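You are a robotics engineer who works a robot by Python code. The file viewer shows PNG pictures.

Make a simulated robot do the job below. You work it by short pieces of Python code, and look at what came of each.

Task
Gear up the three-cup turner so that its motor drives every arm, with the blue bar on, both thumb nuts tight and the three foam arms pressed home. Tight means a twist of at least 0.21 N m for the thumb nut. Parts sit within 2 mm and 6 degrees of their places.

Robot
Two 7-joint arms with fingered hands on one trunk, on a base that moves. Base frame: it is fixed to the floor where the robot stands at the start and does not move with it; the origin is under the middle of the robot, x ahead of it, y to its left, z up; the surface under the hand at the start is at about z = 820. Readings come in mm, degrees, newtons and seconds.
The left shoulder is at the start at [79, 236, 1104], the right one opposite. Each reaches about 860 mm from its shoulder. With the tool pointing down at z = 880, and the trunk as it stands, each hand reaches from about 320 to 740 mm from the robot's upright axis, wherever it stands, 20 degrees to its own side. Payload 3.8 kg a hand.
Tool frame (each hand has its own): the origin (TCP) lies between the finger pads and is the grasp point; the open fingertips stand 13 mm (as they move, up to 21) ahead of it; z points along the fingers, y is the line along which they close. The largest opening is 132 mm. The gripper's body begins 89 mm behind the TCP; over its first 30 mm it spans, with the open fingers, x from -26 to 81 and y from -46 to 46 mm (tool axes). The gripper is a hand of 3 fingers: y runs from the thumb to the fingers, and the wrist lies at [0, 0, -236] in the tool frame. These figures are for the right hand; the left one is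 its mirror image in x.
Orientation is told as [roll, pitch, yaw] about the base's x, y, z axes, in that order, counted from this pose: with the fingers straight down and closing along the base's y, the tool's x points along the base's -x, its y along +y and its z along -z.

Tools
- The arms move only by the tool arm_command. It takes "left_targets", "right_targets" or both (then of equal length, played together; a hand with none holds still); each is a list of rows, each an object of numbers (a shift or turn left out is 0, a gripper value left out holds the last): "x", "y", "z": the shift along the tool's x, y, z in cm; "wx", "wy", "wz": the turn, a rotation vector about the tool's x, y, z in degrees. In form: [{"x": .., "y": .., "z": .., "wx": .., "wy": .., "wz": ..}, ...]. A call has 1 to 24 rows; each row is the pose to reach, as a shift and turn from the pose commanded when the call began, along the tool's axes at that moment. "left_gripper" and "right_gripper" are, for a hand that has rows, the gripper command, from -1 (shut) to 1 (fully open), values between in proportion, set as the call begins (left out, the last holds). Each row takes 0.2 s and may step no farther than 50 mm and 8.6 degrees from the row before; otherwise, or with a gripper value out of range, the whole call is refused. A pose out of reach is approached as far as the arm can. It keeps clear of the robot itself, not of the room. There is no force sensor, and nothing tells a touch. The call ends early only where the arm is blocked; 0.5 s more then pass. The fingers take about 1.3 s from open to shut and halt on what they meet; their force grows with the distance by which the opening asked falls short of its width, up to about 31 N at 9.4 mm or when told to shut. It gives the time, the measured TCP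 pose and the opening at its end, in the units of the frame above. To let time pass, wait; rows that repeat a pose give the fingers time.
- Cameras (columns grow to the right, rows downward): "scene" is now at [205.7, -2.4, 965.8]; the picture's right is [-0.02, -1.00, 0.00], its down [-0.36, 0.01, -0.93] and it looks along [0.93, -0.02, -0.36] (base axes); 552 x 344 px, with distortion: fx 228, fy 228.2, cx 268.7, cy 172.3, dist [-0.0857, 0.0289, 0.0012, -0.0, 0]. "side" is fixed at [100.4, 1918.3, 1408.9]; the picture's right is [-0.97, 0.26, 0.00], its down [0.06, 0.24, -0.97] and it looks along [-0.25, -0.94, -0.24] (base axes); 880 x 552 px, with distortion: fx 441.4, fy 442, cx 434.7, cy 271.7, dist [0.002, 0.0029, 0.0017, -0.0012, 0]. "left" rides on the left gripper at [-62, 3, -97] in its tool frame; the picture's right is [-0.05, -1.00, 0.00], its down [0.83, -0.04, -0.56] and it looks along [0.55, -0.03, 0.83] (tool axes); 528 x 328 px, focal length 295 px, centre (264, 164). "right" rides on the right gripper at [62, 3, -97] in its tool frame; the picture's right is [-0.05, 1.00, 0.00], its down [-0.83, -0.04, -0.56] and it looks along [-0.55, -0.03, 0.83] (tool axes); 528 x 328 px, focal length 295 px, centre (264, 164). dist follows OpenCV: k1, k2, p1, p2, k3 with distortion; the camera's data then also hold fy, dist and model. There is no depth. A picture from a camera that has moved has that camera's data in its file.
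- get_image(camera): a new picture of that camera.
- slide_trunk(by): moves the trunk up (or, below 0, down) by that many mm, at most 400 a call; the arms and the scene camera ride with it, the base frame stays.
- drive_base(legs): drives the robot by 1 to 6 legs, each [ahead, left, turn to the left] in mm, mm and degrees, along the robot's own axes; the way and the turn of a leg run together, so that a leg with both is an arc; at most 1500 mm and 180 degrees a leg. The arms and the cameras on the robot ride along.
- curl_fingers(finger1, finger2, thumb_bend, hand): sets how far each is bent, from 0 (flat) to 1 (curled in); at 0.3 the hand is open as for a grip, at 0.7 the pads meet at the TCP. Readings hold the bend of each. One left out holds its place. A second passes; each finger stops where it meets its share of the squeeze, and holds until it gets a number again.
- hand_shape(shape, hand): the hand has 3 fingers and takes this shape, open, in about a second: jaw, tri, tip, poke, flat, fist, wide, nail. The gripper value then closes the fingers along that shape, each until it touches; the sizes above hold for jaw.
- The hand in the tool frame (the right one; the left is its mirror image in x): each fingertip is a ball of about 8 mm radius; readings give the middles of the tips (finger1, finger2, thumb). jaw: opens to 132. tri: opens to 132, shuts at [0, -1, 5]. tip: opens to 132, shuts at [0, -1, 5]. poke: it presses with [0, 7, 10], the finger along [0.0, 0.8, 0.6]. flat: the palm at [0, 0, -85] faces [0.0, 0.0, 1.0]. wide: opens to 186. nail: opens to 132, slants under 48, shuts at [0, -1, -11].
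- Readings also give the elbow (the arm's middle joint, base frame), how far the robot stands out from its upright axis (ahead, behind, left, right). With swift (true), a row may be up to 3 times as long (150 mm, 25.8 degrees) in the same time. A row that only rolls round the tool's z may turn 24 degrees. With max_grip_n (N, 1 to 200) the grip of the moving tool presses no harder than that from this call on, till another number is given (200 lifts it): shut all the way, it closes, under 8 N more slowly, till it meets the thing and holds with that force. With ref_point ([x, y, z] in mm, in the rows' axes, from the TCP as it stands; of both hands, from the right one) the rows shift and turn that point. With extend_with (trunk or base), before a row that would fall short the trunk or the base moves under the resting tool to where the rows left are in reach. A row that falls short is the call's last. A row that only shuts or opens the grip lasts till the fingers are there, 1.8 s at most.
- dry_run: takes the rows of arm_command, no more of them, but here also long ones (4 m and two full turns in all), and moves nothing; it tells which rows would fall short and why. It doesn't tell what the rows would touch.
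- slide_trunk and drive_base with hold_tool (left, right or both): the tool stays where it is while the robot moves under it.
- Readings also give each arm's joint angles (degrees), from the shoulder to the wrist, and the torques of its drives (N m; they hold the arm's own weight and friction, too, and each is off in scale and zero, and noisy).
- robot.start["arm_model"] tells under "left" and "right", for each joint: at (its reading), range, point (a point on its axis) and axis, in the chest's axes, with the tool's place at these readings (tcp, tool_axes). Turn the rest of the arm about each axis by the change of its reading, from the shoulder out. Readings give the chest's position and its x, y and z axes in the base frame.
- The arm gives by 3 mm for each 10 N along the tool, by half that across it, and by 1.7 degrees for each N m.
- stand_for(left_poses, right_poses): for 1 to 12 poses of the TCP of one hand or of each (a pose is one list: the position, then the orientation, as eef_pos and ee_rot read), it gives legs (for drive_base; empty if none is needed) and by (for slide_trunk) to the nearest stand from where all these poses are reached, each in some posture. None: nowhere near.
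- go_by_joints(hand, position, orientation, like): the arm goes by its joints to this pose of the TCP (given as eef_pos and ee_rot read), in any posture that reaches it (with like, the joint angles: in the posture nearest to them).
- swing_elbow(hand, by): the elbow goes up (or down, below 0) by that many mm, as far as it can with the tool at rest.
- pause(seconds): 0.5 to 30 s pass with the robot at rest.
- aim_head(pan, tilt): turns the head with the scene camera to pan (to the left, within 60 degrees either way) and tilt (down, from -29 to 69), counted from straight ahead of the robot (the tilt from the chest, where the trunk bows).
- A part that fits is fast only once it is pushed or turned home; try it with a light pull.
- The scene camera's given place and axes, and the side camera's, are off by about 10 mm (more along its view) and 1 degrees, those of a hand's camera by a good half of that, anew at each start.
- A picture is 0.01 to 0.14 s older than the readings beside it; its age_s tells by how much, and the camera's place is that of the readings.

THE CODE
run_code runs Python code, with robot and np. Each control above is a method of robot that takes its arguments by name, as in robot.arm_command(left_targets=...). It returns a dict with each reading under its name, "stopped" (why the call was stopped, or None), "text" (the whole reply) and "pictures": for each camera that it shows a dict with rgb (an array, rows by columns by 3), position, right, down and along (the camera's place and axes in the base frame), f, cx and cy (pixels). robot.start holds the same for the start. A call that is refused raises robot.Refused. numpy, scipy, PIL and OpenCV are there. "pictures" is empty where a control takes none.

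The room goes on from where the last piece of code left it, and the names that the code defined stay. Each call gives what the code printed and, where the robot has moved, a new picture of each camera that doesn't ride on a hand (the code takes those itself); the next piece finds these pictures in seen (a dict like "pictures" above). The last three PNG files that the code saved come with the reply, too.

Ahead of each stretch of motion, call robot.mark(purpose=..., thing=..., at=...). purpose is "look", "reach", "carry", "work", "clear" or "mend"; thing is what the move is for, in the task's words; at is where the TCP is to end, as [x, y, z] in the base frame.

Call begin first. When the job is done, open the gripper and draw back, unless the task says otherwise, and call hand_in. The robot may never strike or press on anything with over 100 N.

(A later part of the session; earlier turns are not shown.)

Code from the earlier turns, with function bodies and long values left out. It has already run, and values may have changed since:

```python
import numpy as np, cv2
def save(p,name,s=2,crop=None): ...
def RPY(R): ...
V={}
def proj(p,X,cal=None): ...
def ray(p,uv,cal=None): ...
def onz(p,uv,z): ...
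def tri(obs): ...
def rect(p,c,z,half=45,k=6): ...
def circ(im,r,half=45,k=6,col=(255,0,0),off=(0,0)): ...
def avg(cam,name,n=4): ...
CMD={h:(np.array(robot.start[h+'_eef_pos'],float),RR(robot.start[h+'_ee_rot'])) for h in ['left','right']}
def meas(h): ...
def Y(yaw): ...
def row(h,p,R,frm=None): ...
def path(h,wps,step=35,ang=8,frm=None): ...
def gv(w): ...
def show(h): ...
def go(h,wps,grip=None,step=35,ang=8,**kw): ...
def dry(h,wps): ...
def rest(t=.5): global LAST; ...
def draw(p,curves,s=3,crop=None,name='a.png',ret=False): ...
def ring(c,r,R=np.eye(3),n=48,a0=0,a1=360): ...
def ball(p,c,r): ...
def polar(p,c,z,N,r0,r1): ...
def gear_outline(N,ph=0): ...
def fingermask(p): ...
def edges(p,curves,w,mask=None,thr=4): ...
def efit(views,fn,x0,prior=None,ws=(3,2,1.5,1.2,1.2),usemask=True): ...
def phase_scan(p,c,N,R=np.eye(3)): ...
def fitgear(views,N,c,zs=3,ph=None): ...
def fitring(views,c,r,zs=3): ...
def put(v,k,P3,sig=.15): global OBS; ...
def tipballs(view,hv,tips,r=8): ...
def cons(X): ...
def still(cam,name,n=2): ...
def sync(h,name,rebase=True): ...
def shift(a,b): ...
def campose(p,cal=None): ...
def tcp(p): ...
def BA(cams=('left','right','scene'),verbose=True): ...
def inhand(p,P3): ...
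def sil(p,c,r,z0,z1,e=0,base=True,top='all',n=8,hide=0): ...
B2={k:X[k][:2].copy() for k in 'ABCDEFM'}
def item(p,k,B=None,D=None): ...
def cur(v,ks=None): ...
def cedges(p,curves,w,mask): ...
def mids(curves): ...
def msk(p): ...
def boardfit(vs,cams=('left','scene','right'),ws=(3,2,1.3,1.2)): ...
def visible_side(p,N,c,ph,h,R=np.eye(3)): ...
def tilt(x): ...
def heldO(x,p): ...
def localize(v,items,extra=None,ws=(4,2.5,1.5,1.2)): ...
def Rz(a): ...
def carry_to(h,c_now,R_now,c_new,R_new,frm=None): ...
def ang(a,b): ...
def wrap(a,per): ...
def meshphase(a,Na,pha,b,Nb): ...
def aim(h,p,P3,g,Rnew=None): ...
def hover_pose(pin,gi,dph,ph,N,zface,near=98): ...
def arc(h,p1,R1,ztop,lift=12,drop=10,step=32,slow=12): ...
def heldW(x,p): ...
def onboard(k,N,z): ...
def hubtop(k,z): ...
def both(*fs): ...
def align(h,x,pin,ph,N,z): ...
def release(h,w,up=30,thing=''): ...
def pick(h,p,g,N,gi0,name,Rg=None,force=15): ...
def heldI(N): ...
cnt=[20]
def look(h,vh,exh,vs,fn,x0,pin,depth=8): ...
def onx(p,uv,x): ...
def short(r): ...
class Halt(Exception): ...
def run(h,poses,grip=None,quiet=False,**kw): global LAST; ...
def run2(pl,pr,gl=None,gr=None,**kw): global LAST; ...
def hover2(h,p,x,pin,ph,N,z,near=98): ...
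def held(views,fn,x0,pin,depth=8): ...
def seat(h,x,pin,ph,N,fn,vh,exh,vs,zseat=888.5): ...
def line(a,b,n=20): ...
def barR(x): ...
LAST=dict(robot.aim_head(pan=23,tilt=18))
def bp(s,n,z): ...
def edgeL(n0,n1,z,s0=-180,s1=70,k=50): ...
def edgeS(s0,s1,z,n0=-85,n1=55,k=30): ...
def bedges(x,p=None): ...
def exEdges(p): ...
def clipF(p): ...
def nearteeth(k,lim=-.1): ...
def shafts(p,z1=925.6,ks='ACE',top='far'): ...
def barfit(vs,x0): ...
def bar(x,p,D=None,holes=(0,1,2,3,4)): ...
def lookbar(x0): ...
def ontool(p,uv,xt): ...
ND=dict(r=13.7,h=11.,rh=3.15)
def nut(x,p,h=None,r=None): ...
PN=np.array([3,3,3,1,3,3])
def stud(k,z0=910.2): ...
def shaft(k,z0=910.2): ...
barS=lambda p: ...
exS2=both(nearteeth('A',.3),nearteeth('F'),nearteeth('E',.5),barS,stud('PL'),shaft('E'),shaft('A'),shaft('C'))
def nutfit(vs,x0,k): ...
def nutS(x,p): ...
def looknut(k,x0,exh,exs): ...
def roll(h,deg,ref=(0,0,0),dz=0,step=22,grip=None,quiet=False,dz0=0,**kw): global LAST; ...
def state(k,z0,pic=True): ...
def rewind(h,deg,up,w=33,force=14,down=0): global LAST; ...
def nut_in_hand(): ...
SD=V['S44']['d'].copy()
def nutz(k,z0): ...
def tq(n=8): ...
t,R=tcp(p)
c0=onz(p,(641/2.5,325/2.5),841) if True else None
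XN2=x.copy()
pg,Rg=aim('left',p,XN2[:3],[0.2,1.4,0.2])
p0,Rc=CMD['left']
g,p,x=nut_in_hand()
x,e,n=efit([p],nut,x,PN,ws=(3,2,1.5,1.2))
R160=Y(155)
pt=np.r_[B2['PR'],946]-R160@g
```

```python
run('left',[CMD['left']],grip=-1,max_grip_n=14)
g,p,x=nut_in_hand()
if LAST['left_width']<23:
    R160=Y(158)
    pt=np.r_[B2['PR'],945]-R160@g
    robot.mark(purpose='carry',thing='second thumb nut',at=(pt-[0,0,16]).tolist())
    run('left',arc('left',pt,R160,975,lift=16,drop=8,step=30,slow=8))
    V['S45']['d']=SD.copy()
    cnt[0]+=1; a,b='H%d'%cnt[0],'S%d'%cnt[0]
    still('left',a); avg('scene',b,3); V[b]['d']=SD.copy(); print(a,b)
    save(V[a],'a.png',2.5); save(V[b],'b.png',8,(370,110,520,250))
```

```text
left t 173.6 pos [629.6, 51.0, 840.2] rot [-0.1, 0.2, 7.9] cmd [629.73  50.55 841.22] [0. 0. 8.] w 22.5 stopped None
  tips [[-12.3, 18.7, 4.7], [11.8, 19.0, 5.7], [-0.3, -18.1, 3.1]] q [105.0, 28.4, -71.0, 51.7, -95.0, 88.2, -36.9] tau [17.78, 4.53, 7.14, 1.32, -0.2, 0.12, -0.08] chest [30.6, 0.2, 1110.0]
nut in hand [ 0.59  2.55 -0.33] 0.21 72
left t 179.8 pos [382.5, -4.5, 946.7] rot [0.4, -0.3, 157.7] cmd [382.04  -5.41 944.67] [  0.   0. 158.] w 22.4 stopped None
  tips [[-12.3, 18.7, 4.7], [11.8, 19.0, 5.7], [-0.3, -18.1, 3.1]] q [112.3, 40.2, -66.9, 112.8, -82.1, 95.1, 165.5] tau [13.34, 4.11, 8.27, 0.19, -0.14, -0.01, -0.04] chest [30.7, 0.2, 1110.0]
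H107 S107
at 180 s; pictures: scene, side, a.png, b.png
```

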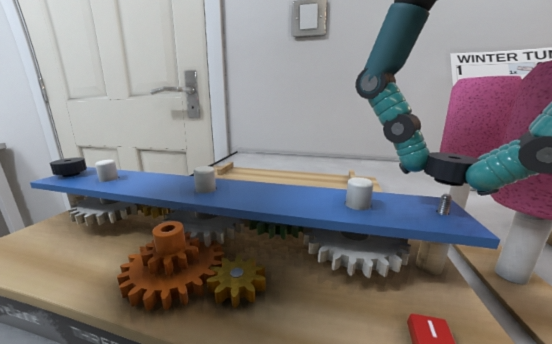

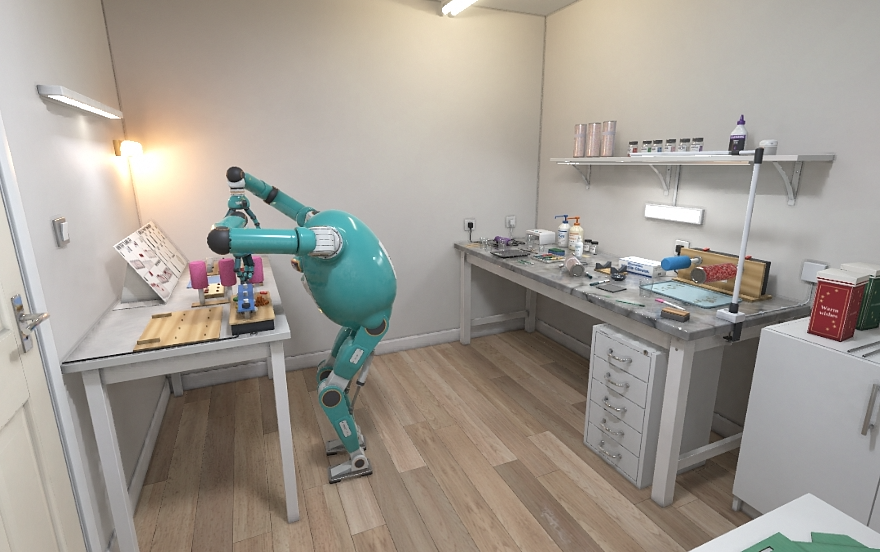

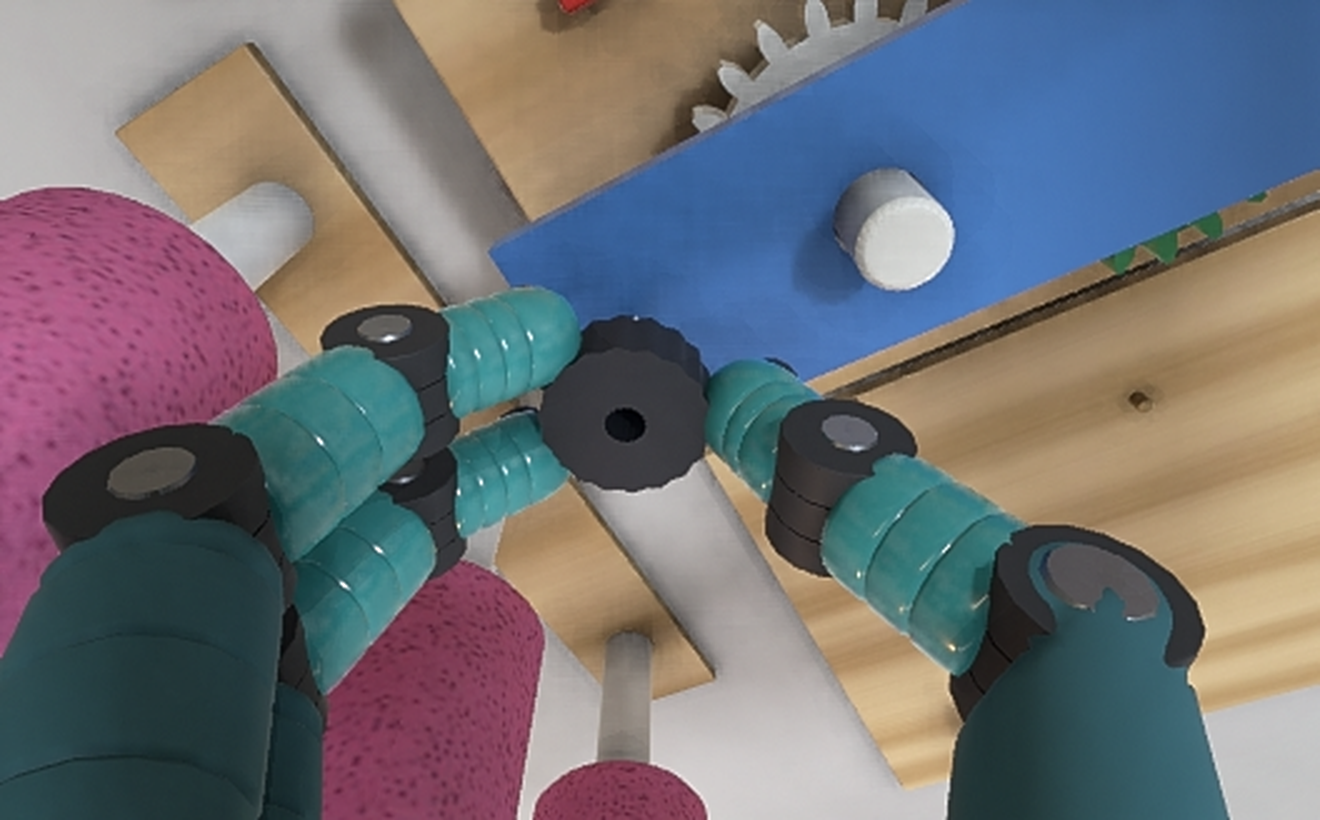

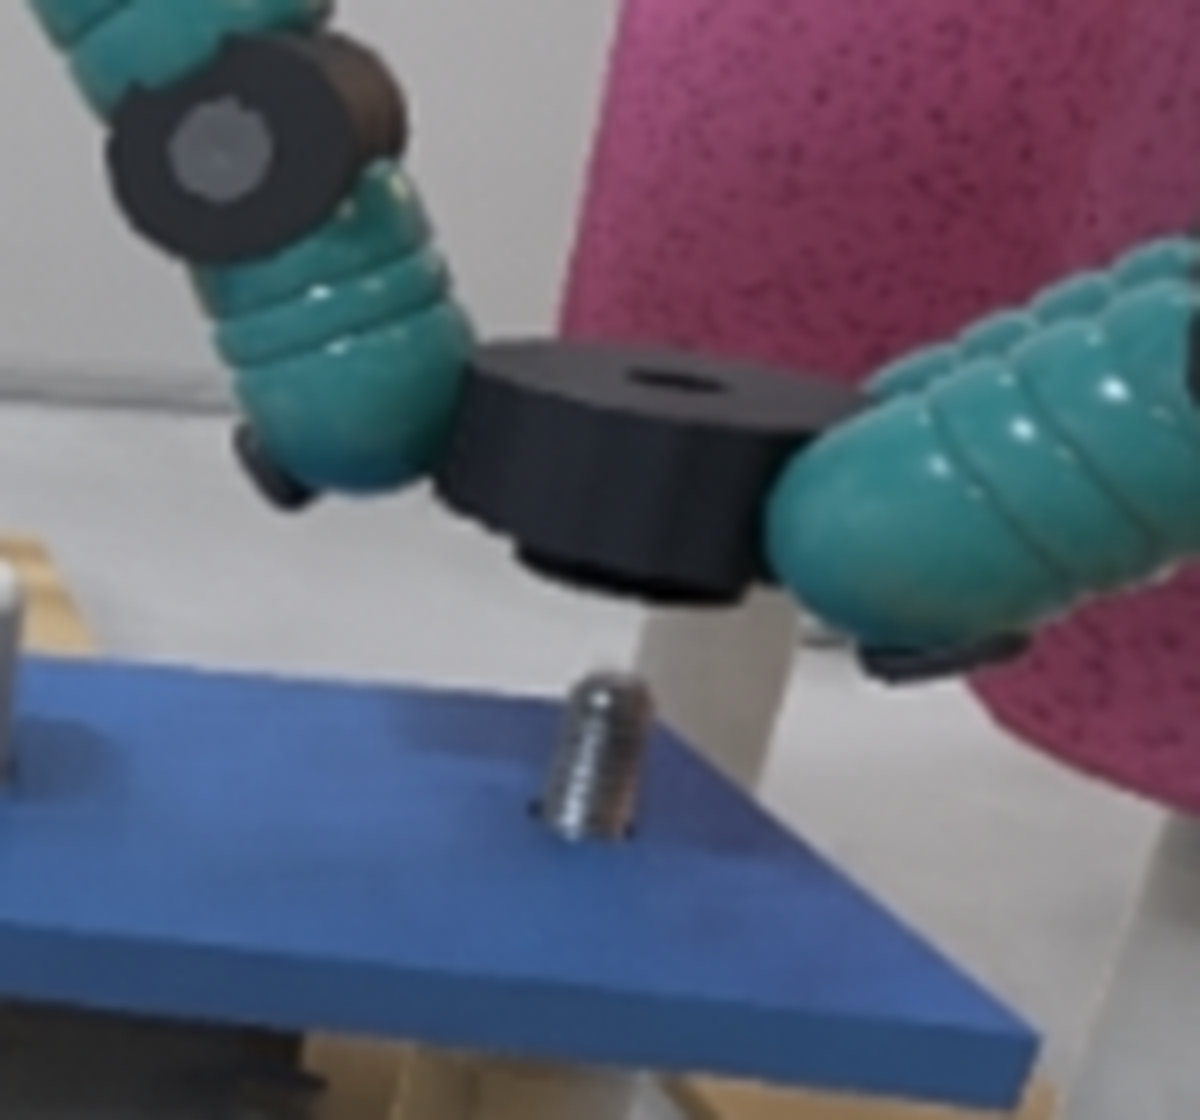

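```python
def notnear(curves,p,P,rad):
    "drop the parts of curves that lie within rad px of the point P"
    c=proj(p,np.array([P]))[0]; out=[]
    for cv in curves:
        uv=proj(p,cv); idx=np.where(np.linalg.norm(uv-c,axis=1)>rad)[0]
        out+=[cv[s] for s in np.split(idx,np.where(np.diff(idx)>1)[0]+1) if len(s)>1]
    return out
def exPRh(p):
    t,R=tcp(p)
    return notnear(barS(p),p,t+R@np.array([0,2,5]),42)+shaft('A')(p)
def lookPR(z0,new=True):
    global a,b
    if new:
        cnt[0]+=1; a,b='H%d'%cnt[0],'S%d'%cnt[0]; still('left',a); avg('scene',b,3)
    V[b]['d']=SD.copy(); localize(b,['M'],exS2); localize(a,[],exPRh)
    t,R=tcp(V[a]); x0=[*(t+R@np.array([.5,2.5,0])),0,0,0]
    x=nutfit([a,b],x0,'PR')
    xs,e,n=efit([V[b]],nutS,x,np.array([.5,3,3,1,1,1]),ws=(2,1.5,1.2)); print('scene only',xs,e,n)
    xt,e,n=efit([V[b]],lambda x,p:sil(p,x[:2],2.9,910.2,922.3,1.3,base=False,n=6),B2['PR'],np.array([.3,3]),ws=(2,1.5,1.2)); print('stud',xt-B2['PR'],e,n)
    draw(V[a],nut(x,V[a])+exPRh(V[a]),2.5,name='a.png'); draw(V[b],nutS(x,V[b])+exS2(V[b]),8,(370,110,520,250),'b.png')
    return x
xn=lookPR(945,False)
```

```text
S107 d [ 0.16 -0.47  0.17 -0.06  0.04  0.15] res 0.22 1007
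H107 d [-0.41  0.23 -0.14  0.02  0.01  0.04] res 0.12 62
['H107'] [380.05  -6.72 946.67   0.     1.16   0.44] 0.29 71 bottom offset [-1.7   1.58] z 931.7
['H107', 'S107'] [380.36  -6.87 946.16  -0.     0.71  -0.23] 0.22 120 bottom offset [-1.21  1.31] z 931.2
scene only [380.22  -7.05 946.16  -0.     0.87  -0.34] 0.14962748809583476 56
stud [-0.19  0.22] 0.1656951223754034 28
at 180 s; pictures: a.png, b.png
```

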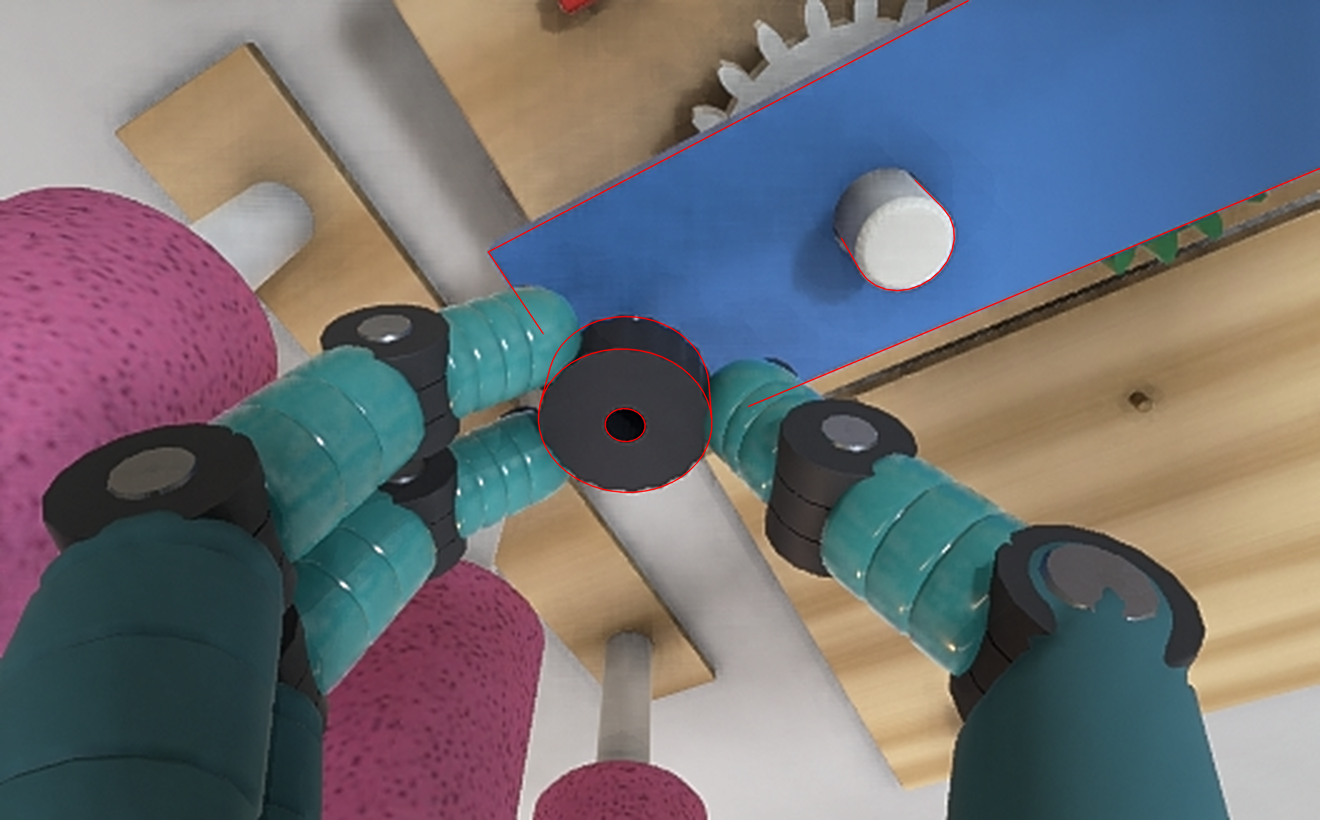

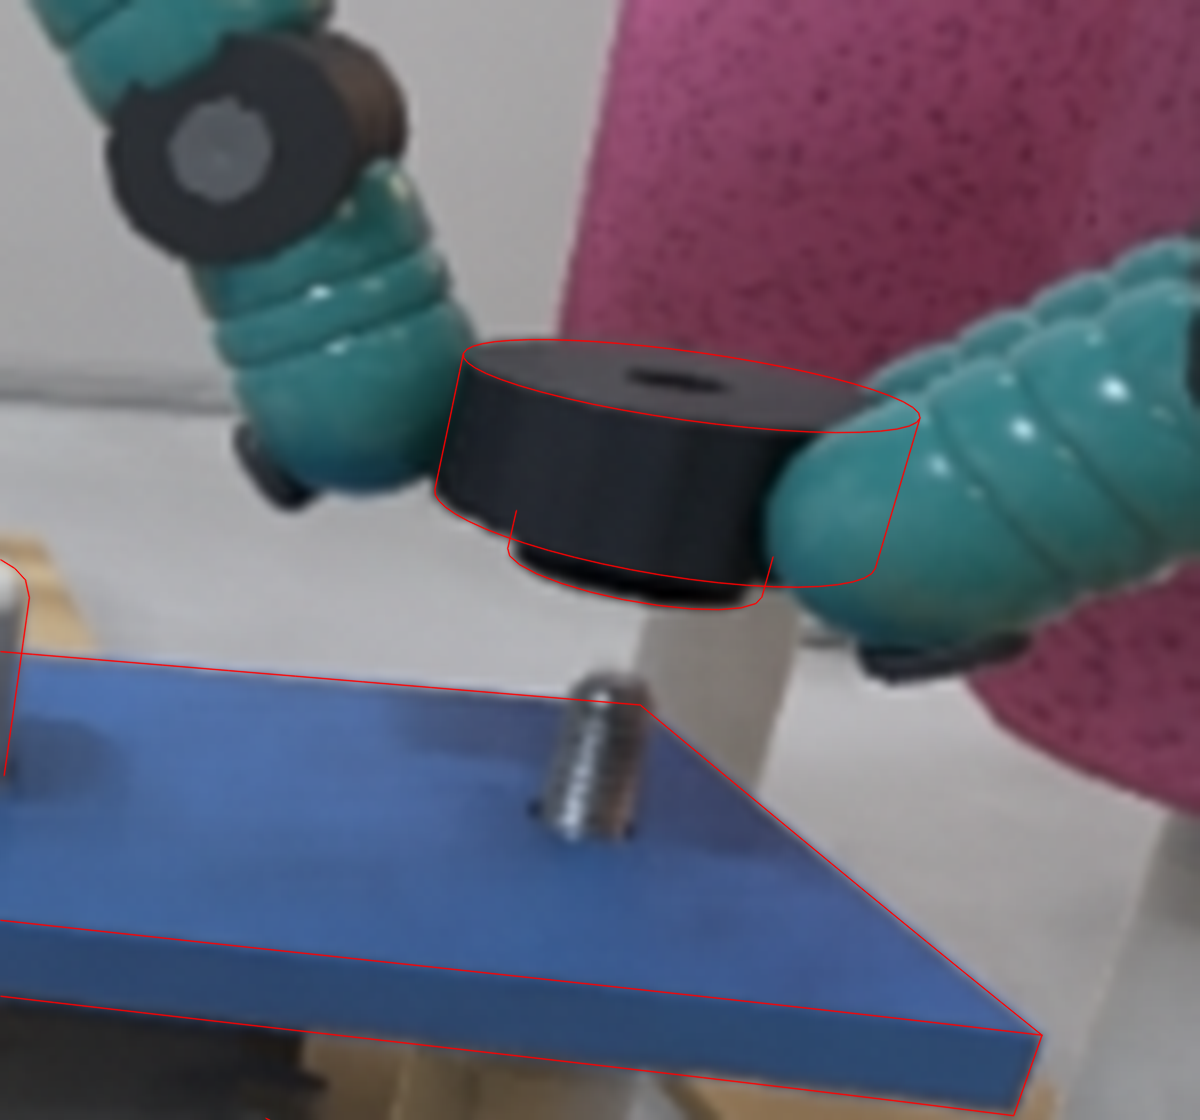

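```python
p0,Rc=CMD['left']
run('left',[(p0+[.6,-.5,-3.5],Rc),(p0+[1.1,-1.0,-7],Rc)])
xn=lookPR(939)
```

```text
left t 180.6 pos [382.6, -5.6, 938.9] rot [0.3, -0.2, 158.3] cmd [383.14  -6.41 937.67] [  0.   0. 158.] w 22.4 stopped None
  tips [[-12.3, 18.7, 4.7], [11.8, 19.0, 5.7], [-0.3, -18.1, 3.1]] q [111.7, 39.9, -67.5, 112.7, -83.0, 94.6, 165.8] tau [13.03, 3.99, 8.58, 0.54, -0.14, 0.05, -0.11] chest [30.6, 0.1, 1110.0]
S108 d [ 0.19 -0.45  0.2  -0.06  0.03  0.15] res 0.21 1003
H108 d [ 1.    0.54 -2.24 -0.05  0.03  0.09] res 0.2 48
['H108'] [383.31  -7.96 937.09   0.     0.6    0.12] 0.3 73 bottom offset [1.65 0.2 ] z 922.1
['H108', 'S108'] [382.06  -7.48 939.15   0.     1.01   0.  ] 0.21 108 bottom offset [0.43 0.78] z 924.2
scene only [381.87  -7.76 939.18   0.     1.02  -0.32] 0.1289547010884315 55
stud [-0.08  0.27] 0.4810299734264243 23
at 181 s; pictures: scene, side, a.png, b.png
```

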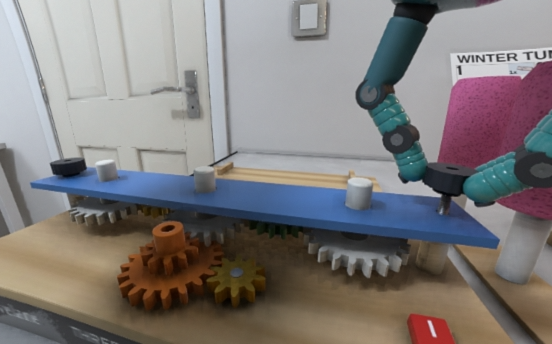

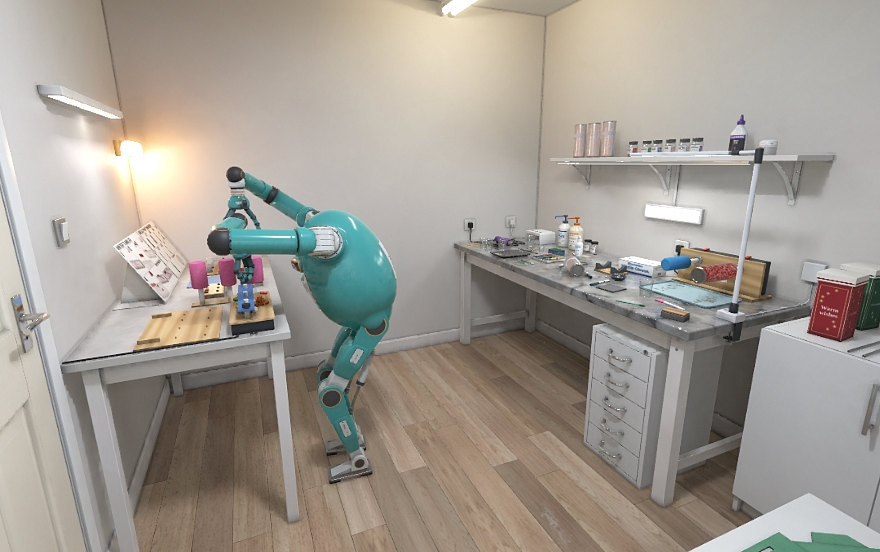

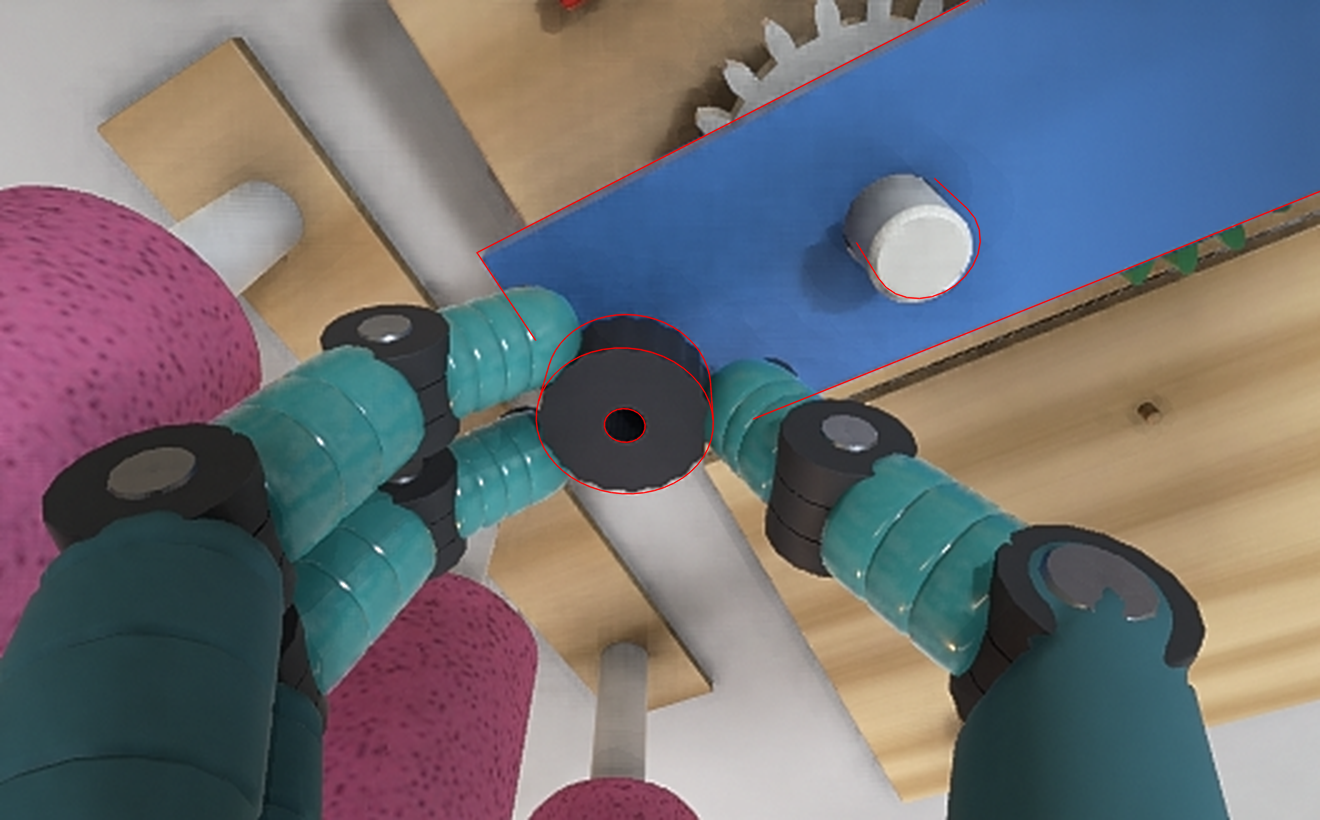

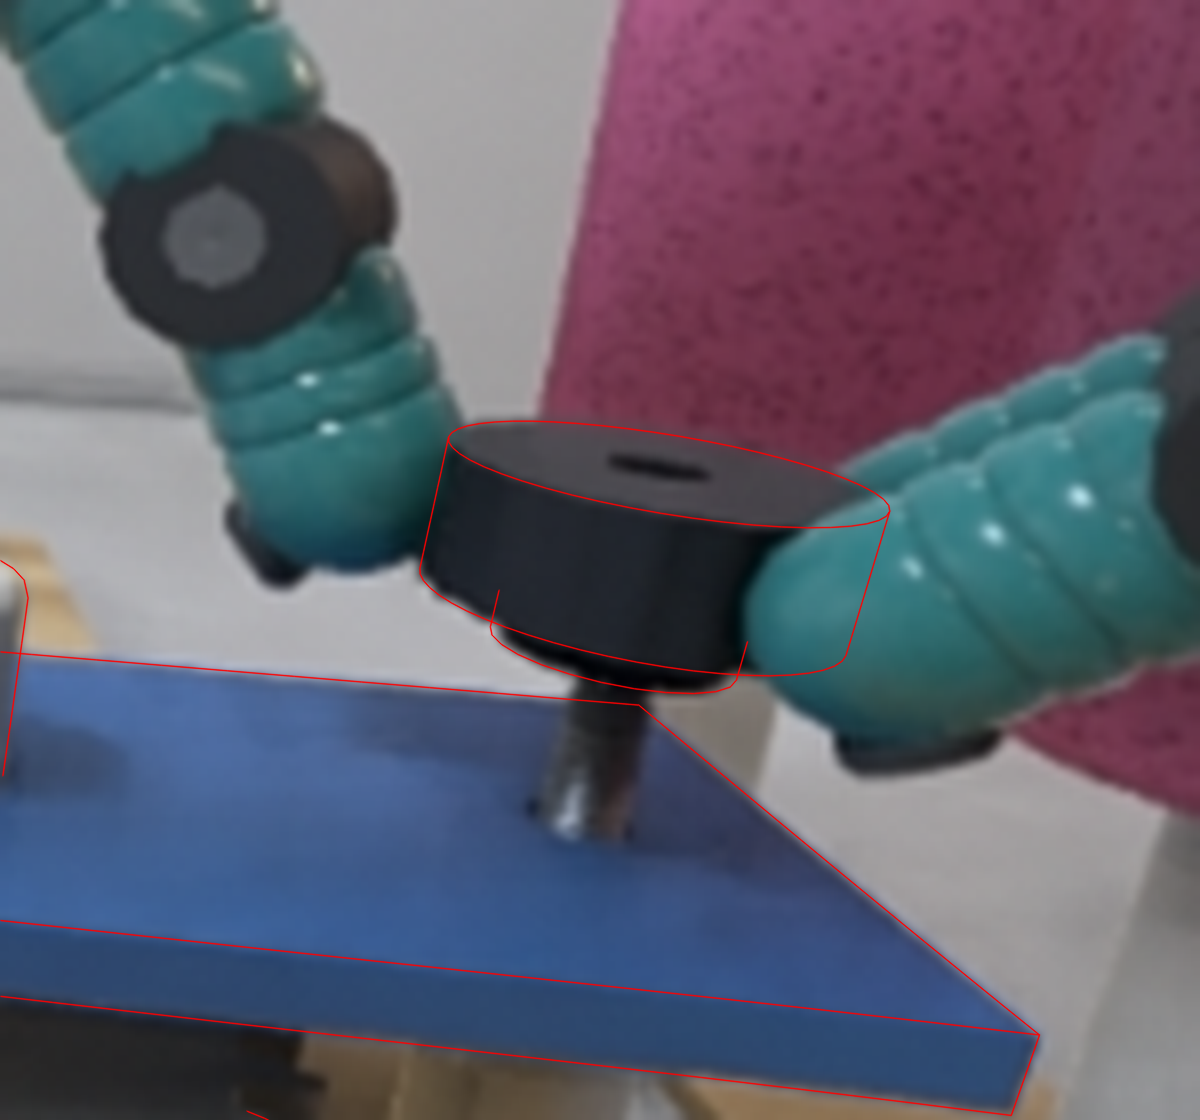

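```python
p0,Rc=CMD['left']
go('left',[(p0+[-.1,-.3,-3],Rc,3),(p0+[-.1,-.3,-10.3],Rc,2.5)])
xn=state('PR',929)
```

```text
left t 182.1 pos [381.8, -7.6, 929.9] rot [0.3, -0.1, 158.2] cmd [383.04  -6.71 927.37] [  0.   0. 158.] w 22.5 stopped None
  tips [[-11.7, 16.4, 3.3], [11.8, 18.0, 4.0], [-0.5, -19.1, 4.4]] q [110.8, 39.7, -68.2, 113.1, -84.3, 93.8, 166.0] tau [13.27, 3.47, 7.34, 0.75, 0.18, 0.63, -0.03] chest [30.7, -0.2, 1110.0]
S109 d [ 0.15 -0.45  0.2  -0.06  0.04  0.14] res 0.23 1003
nut (array([381.75,  -7.99, 929.27,   0.  ,  -0.17,   0.24]), np.float64(0.09589192243818903), 53)
in hand [ 1.29  1.99 -0.47] tilt [ 0.15 -0.07] tcp [382.32  -5.77 930.51]
at 182 s; pictures: scene, side, a.png, b.png
```

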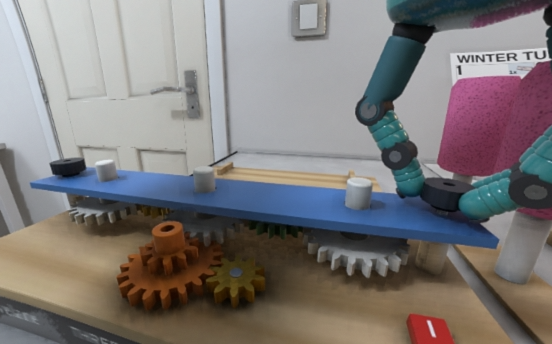

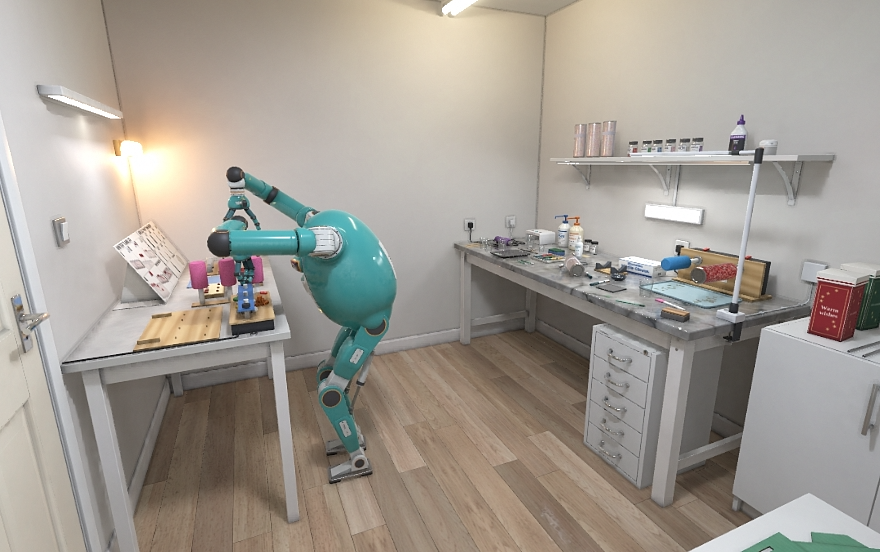

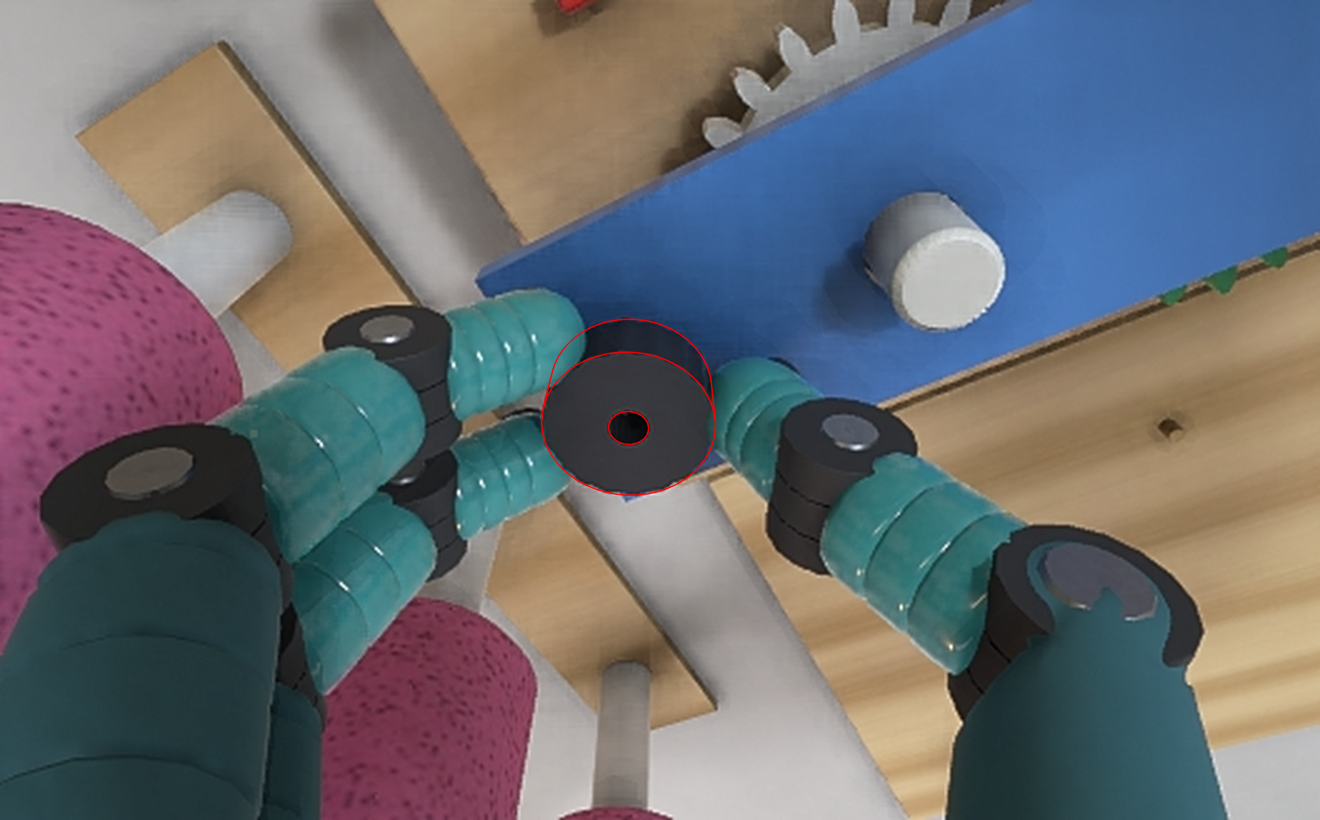

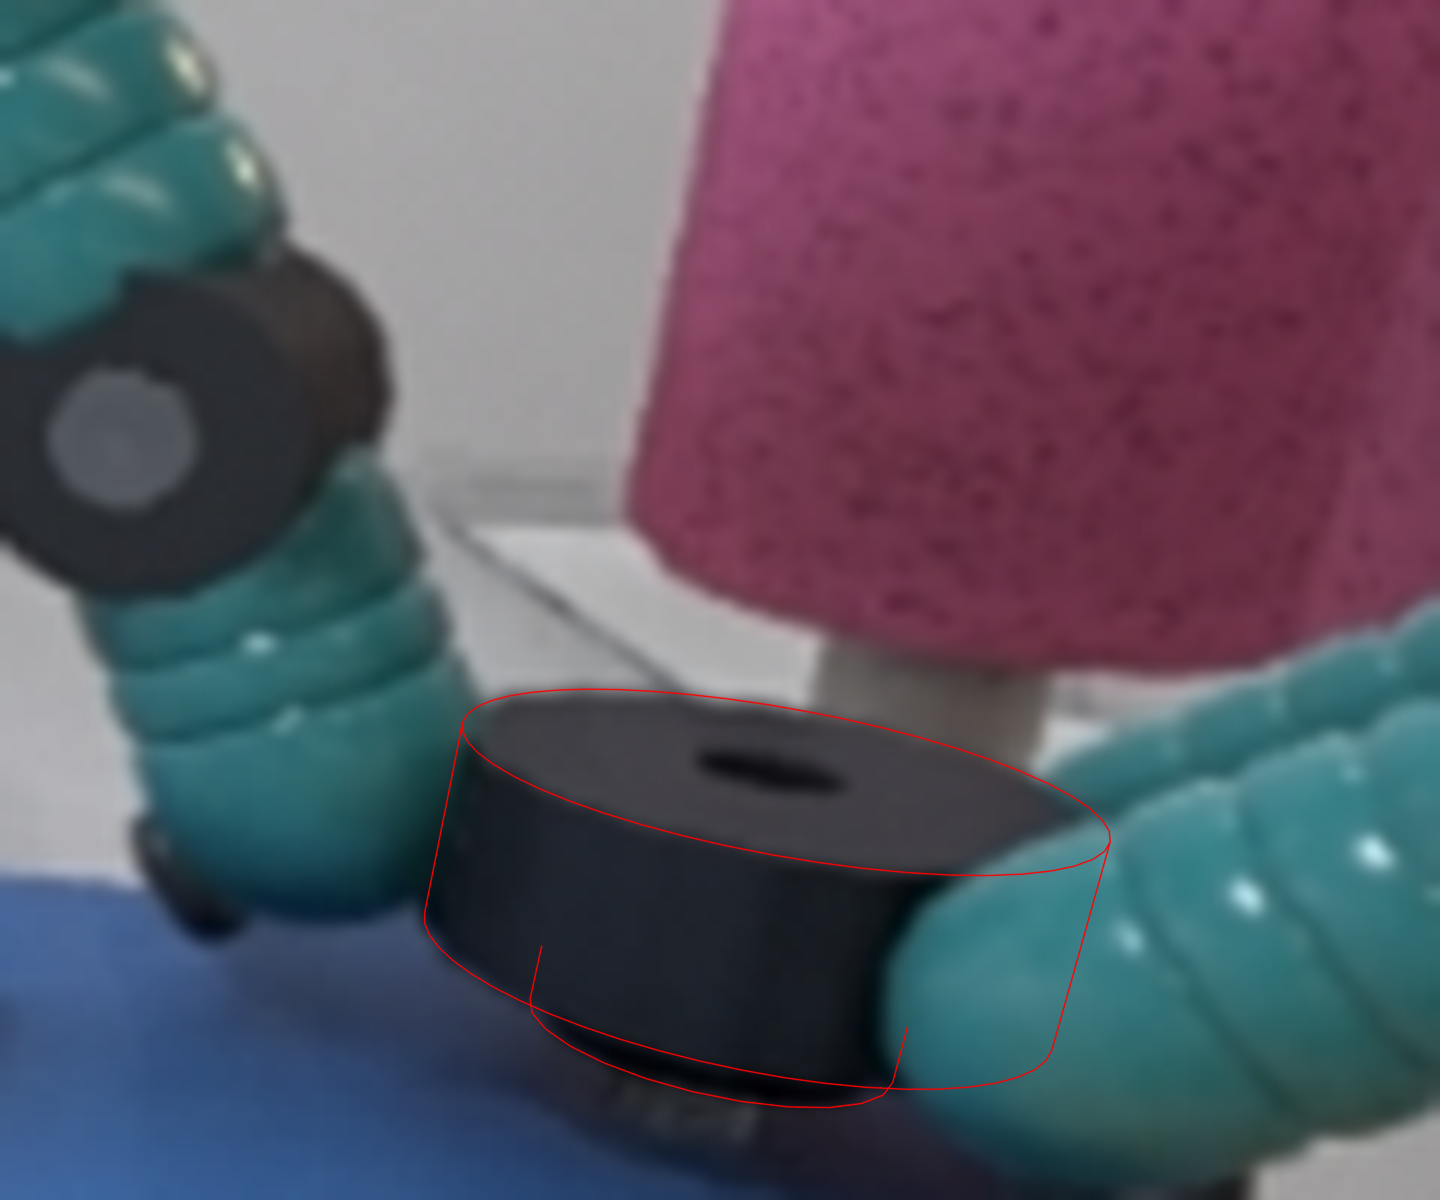

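```python
ks=list(V.keys()); 
for i,k in enumerate(ks):
    if V[k]['cam']=='scene':
        for j in (i-1,i+1):
            if 0<=j<len(ks) and V[ks[j]]['cam'] in('left','right'):
                c=campose(V[ks[j]])[1]; uv=proj(V[k],np.array([c]))[0]
                t,R=tcp(V[ks[j]])
                if 0<uv[0]<552 and 5<uv[1]<344: print(k,ks[j],uv,'dist',np.linalg.norm(c-campose(V[k])[1]).round(),'yaw',RPY(R)[2].round(),V[ks[j]]['cam'])
```

```text
S2 L2b [337.14  22.65] dist 316.0 yaw 98.0 left
S3 L3 [335.58  71.46] dist 317.0 yaw 98.0 left
S3 L4 [335.14  71.56] dist 316.0 yaw 98.0 left
S21 H22 [314.08   6.49] dist 204.0 yaw 97.0 left
S22 H22 [314.76   6.71] dist 204.0 yaw 97.0 left
S26 L27 [218.33  62.63] dist 404.0 yaw 102.0 left
S30 H31 [215.04  21.71] dist 267.0 yaw 89.0 left
S31 H31 [215.08  21.83] dist 267.0 yaw 89.0 left
S35 H36 [157.43  10.5 ] dist 288.0 yaw 102.0 left
S36 H36 [157.41  10.87] dist 288.0 yaw 102.0 left
S37 L37 [29.84 13.81] dist 309.0 yaw 102.0 left
S37 L38 [251.24 100.92] dist 485.0 yaw 97.0 left
S40 L39 [252.48 114.75] dist 486.0 yaw 97.0 left
S40 L41 [113.63  12.73] dist 229.0 yaw 97.0 left
S41 L41 [113.67  12.89] dist 229.0 yaw 97.0 left
S41 H37 [116.38  16.8 ] dist 228.0 yaw 97.0 left
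S38 H38 [118.41  37.77] dist 224.0 yaw 97.0 left
S38 H39 [121.88  55.61] dist 221.0 yaw 97.0 left
S39 H39 [121.69  55.6 ] dist 221.0 yaw 97.0 left
S106 Na [41.32 63.91] dist 361.0 yaw 69.0 left
at 182 s; pictures: none, as the robot has not moved
```

```python
ps,phh=V['S39'],V['H39']; t,R=tcp(phh)
cs=[]
for z in(-97,-89,-85,-80,-75):
    cs.append(line(t+R@np.array([-40,3,z]),t+R@np.array([-90,3,z]),10))
for xx in(-62,-81,-90): cs.append(line(t+R@np.array([xx,3,-75]),t+R@np.array([xx,3,-120]),10))
draw(ps,cs,8,(70,10,190,110),'a.png')
FO={1:np.array([348.5,-111.2]),2:np.array([459.3,-98]),3:np.array([570,-84.5])}
def foam0(c,p,r=30,z0=890,z1=1002):
    return sil(p,c,r,z0,z1,3,base=True)+sil(p,c,10.5,826,z0,0,base=True,top=None)
ps=V['S106']
draw(ps,[c for k in(1,2) for c in foam0(FO[k],ps)],4,(400,40,552,300),'b.png')
ph=V['H107']
draw(ph,[c for k in(1,2,3) for c in foam0(FO[k],ph)],2.5,name='c.png')
```

```text
at 182 s; pictures: a.png, b.png, c.png
```

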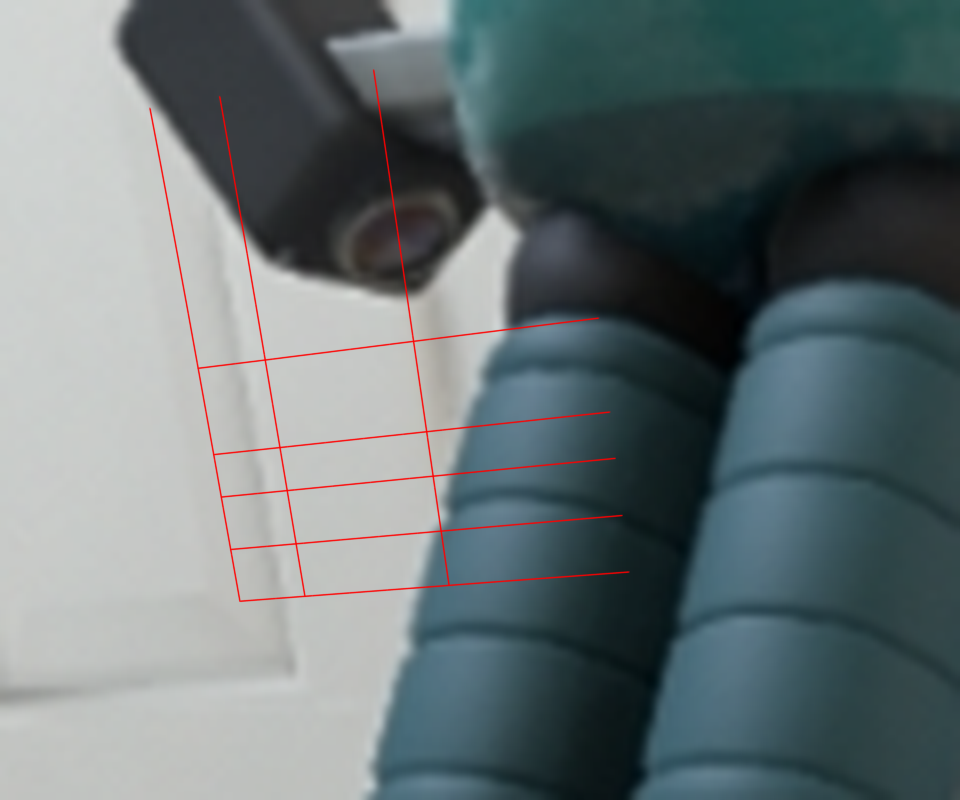

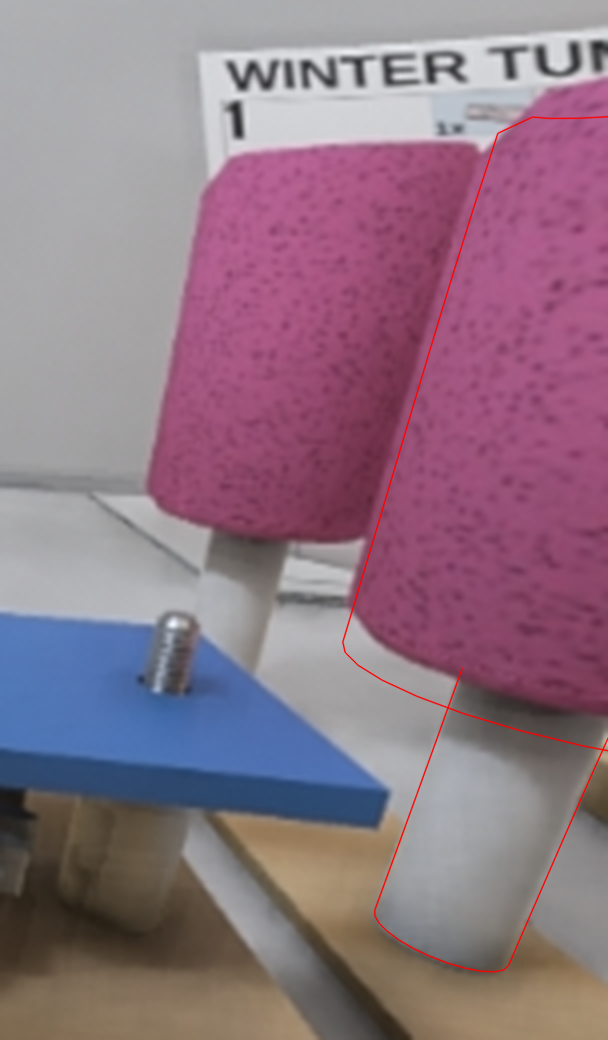

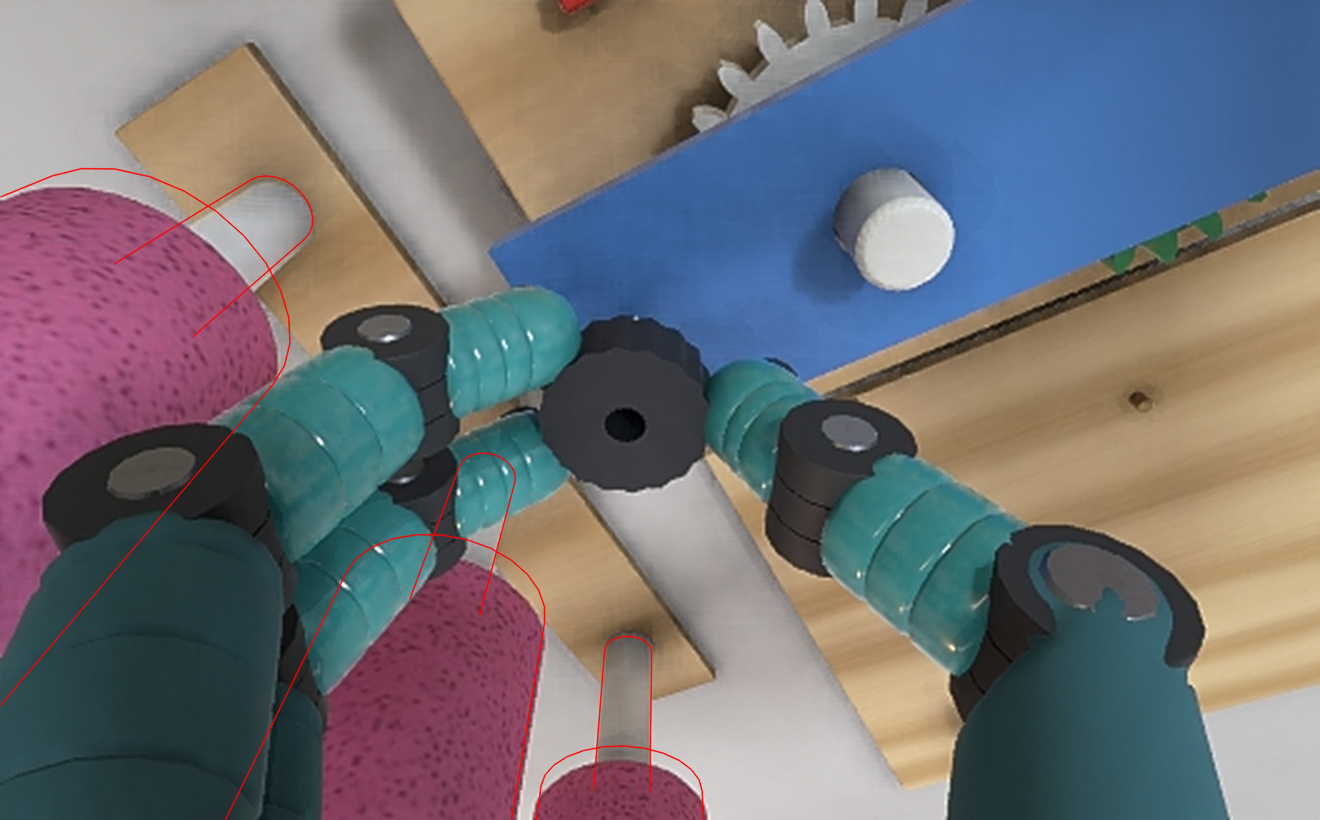

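```python
robot.mark(purpose='work',thing='second thumb nut',at=[381.6,-8,925])
REF=(0.7,2.2,12)
roll('left',326,REF,dz=.9,step=23.5)
xn=state('PR',928.5)
```

```text
left t 185.4 pos [382.1, -6.0, 927.5] rot [0.4, -0.2, -168.3] cmd [381.72  -7.01 926.47] [   0.    0. -168.] w 23.0 stopped None
  tips [[-11.7, 16.4, 3.3], [11.8, 18.0, 4.0], [0.7, -18.0, 2.6]] q [108.1, 38.5, -64.7, 113.4, -86.1, 97.2, -159.7] tau [13.08, 4.93, 7.95, 0.72, -0.08, 0.75, -0.13] chest [30.2, -0.3, 1108.1]
S110 d [ 0.2  -0.38  0.21 -0.07  0.04  0.14] res 0.22 1006
nut (array([381.63,  -8.1 , 928.4 ,   0.  ,  -0.47,   0.16]), np.float64(0.12205715662288036), 44)
in hand [ 0.94  2.35 -0.87] tilt [-0.78  0.35] tcp [381.06  -7.15 927.8 ]
at 185 s; pictures: scene, side, a.png, b.png
```

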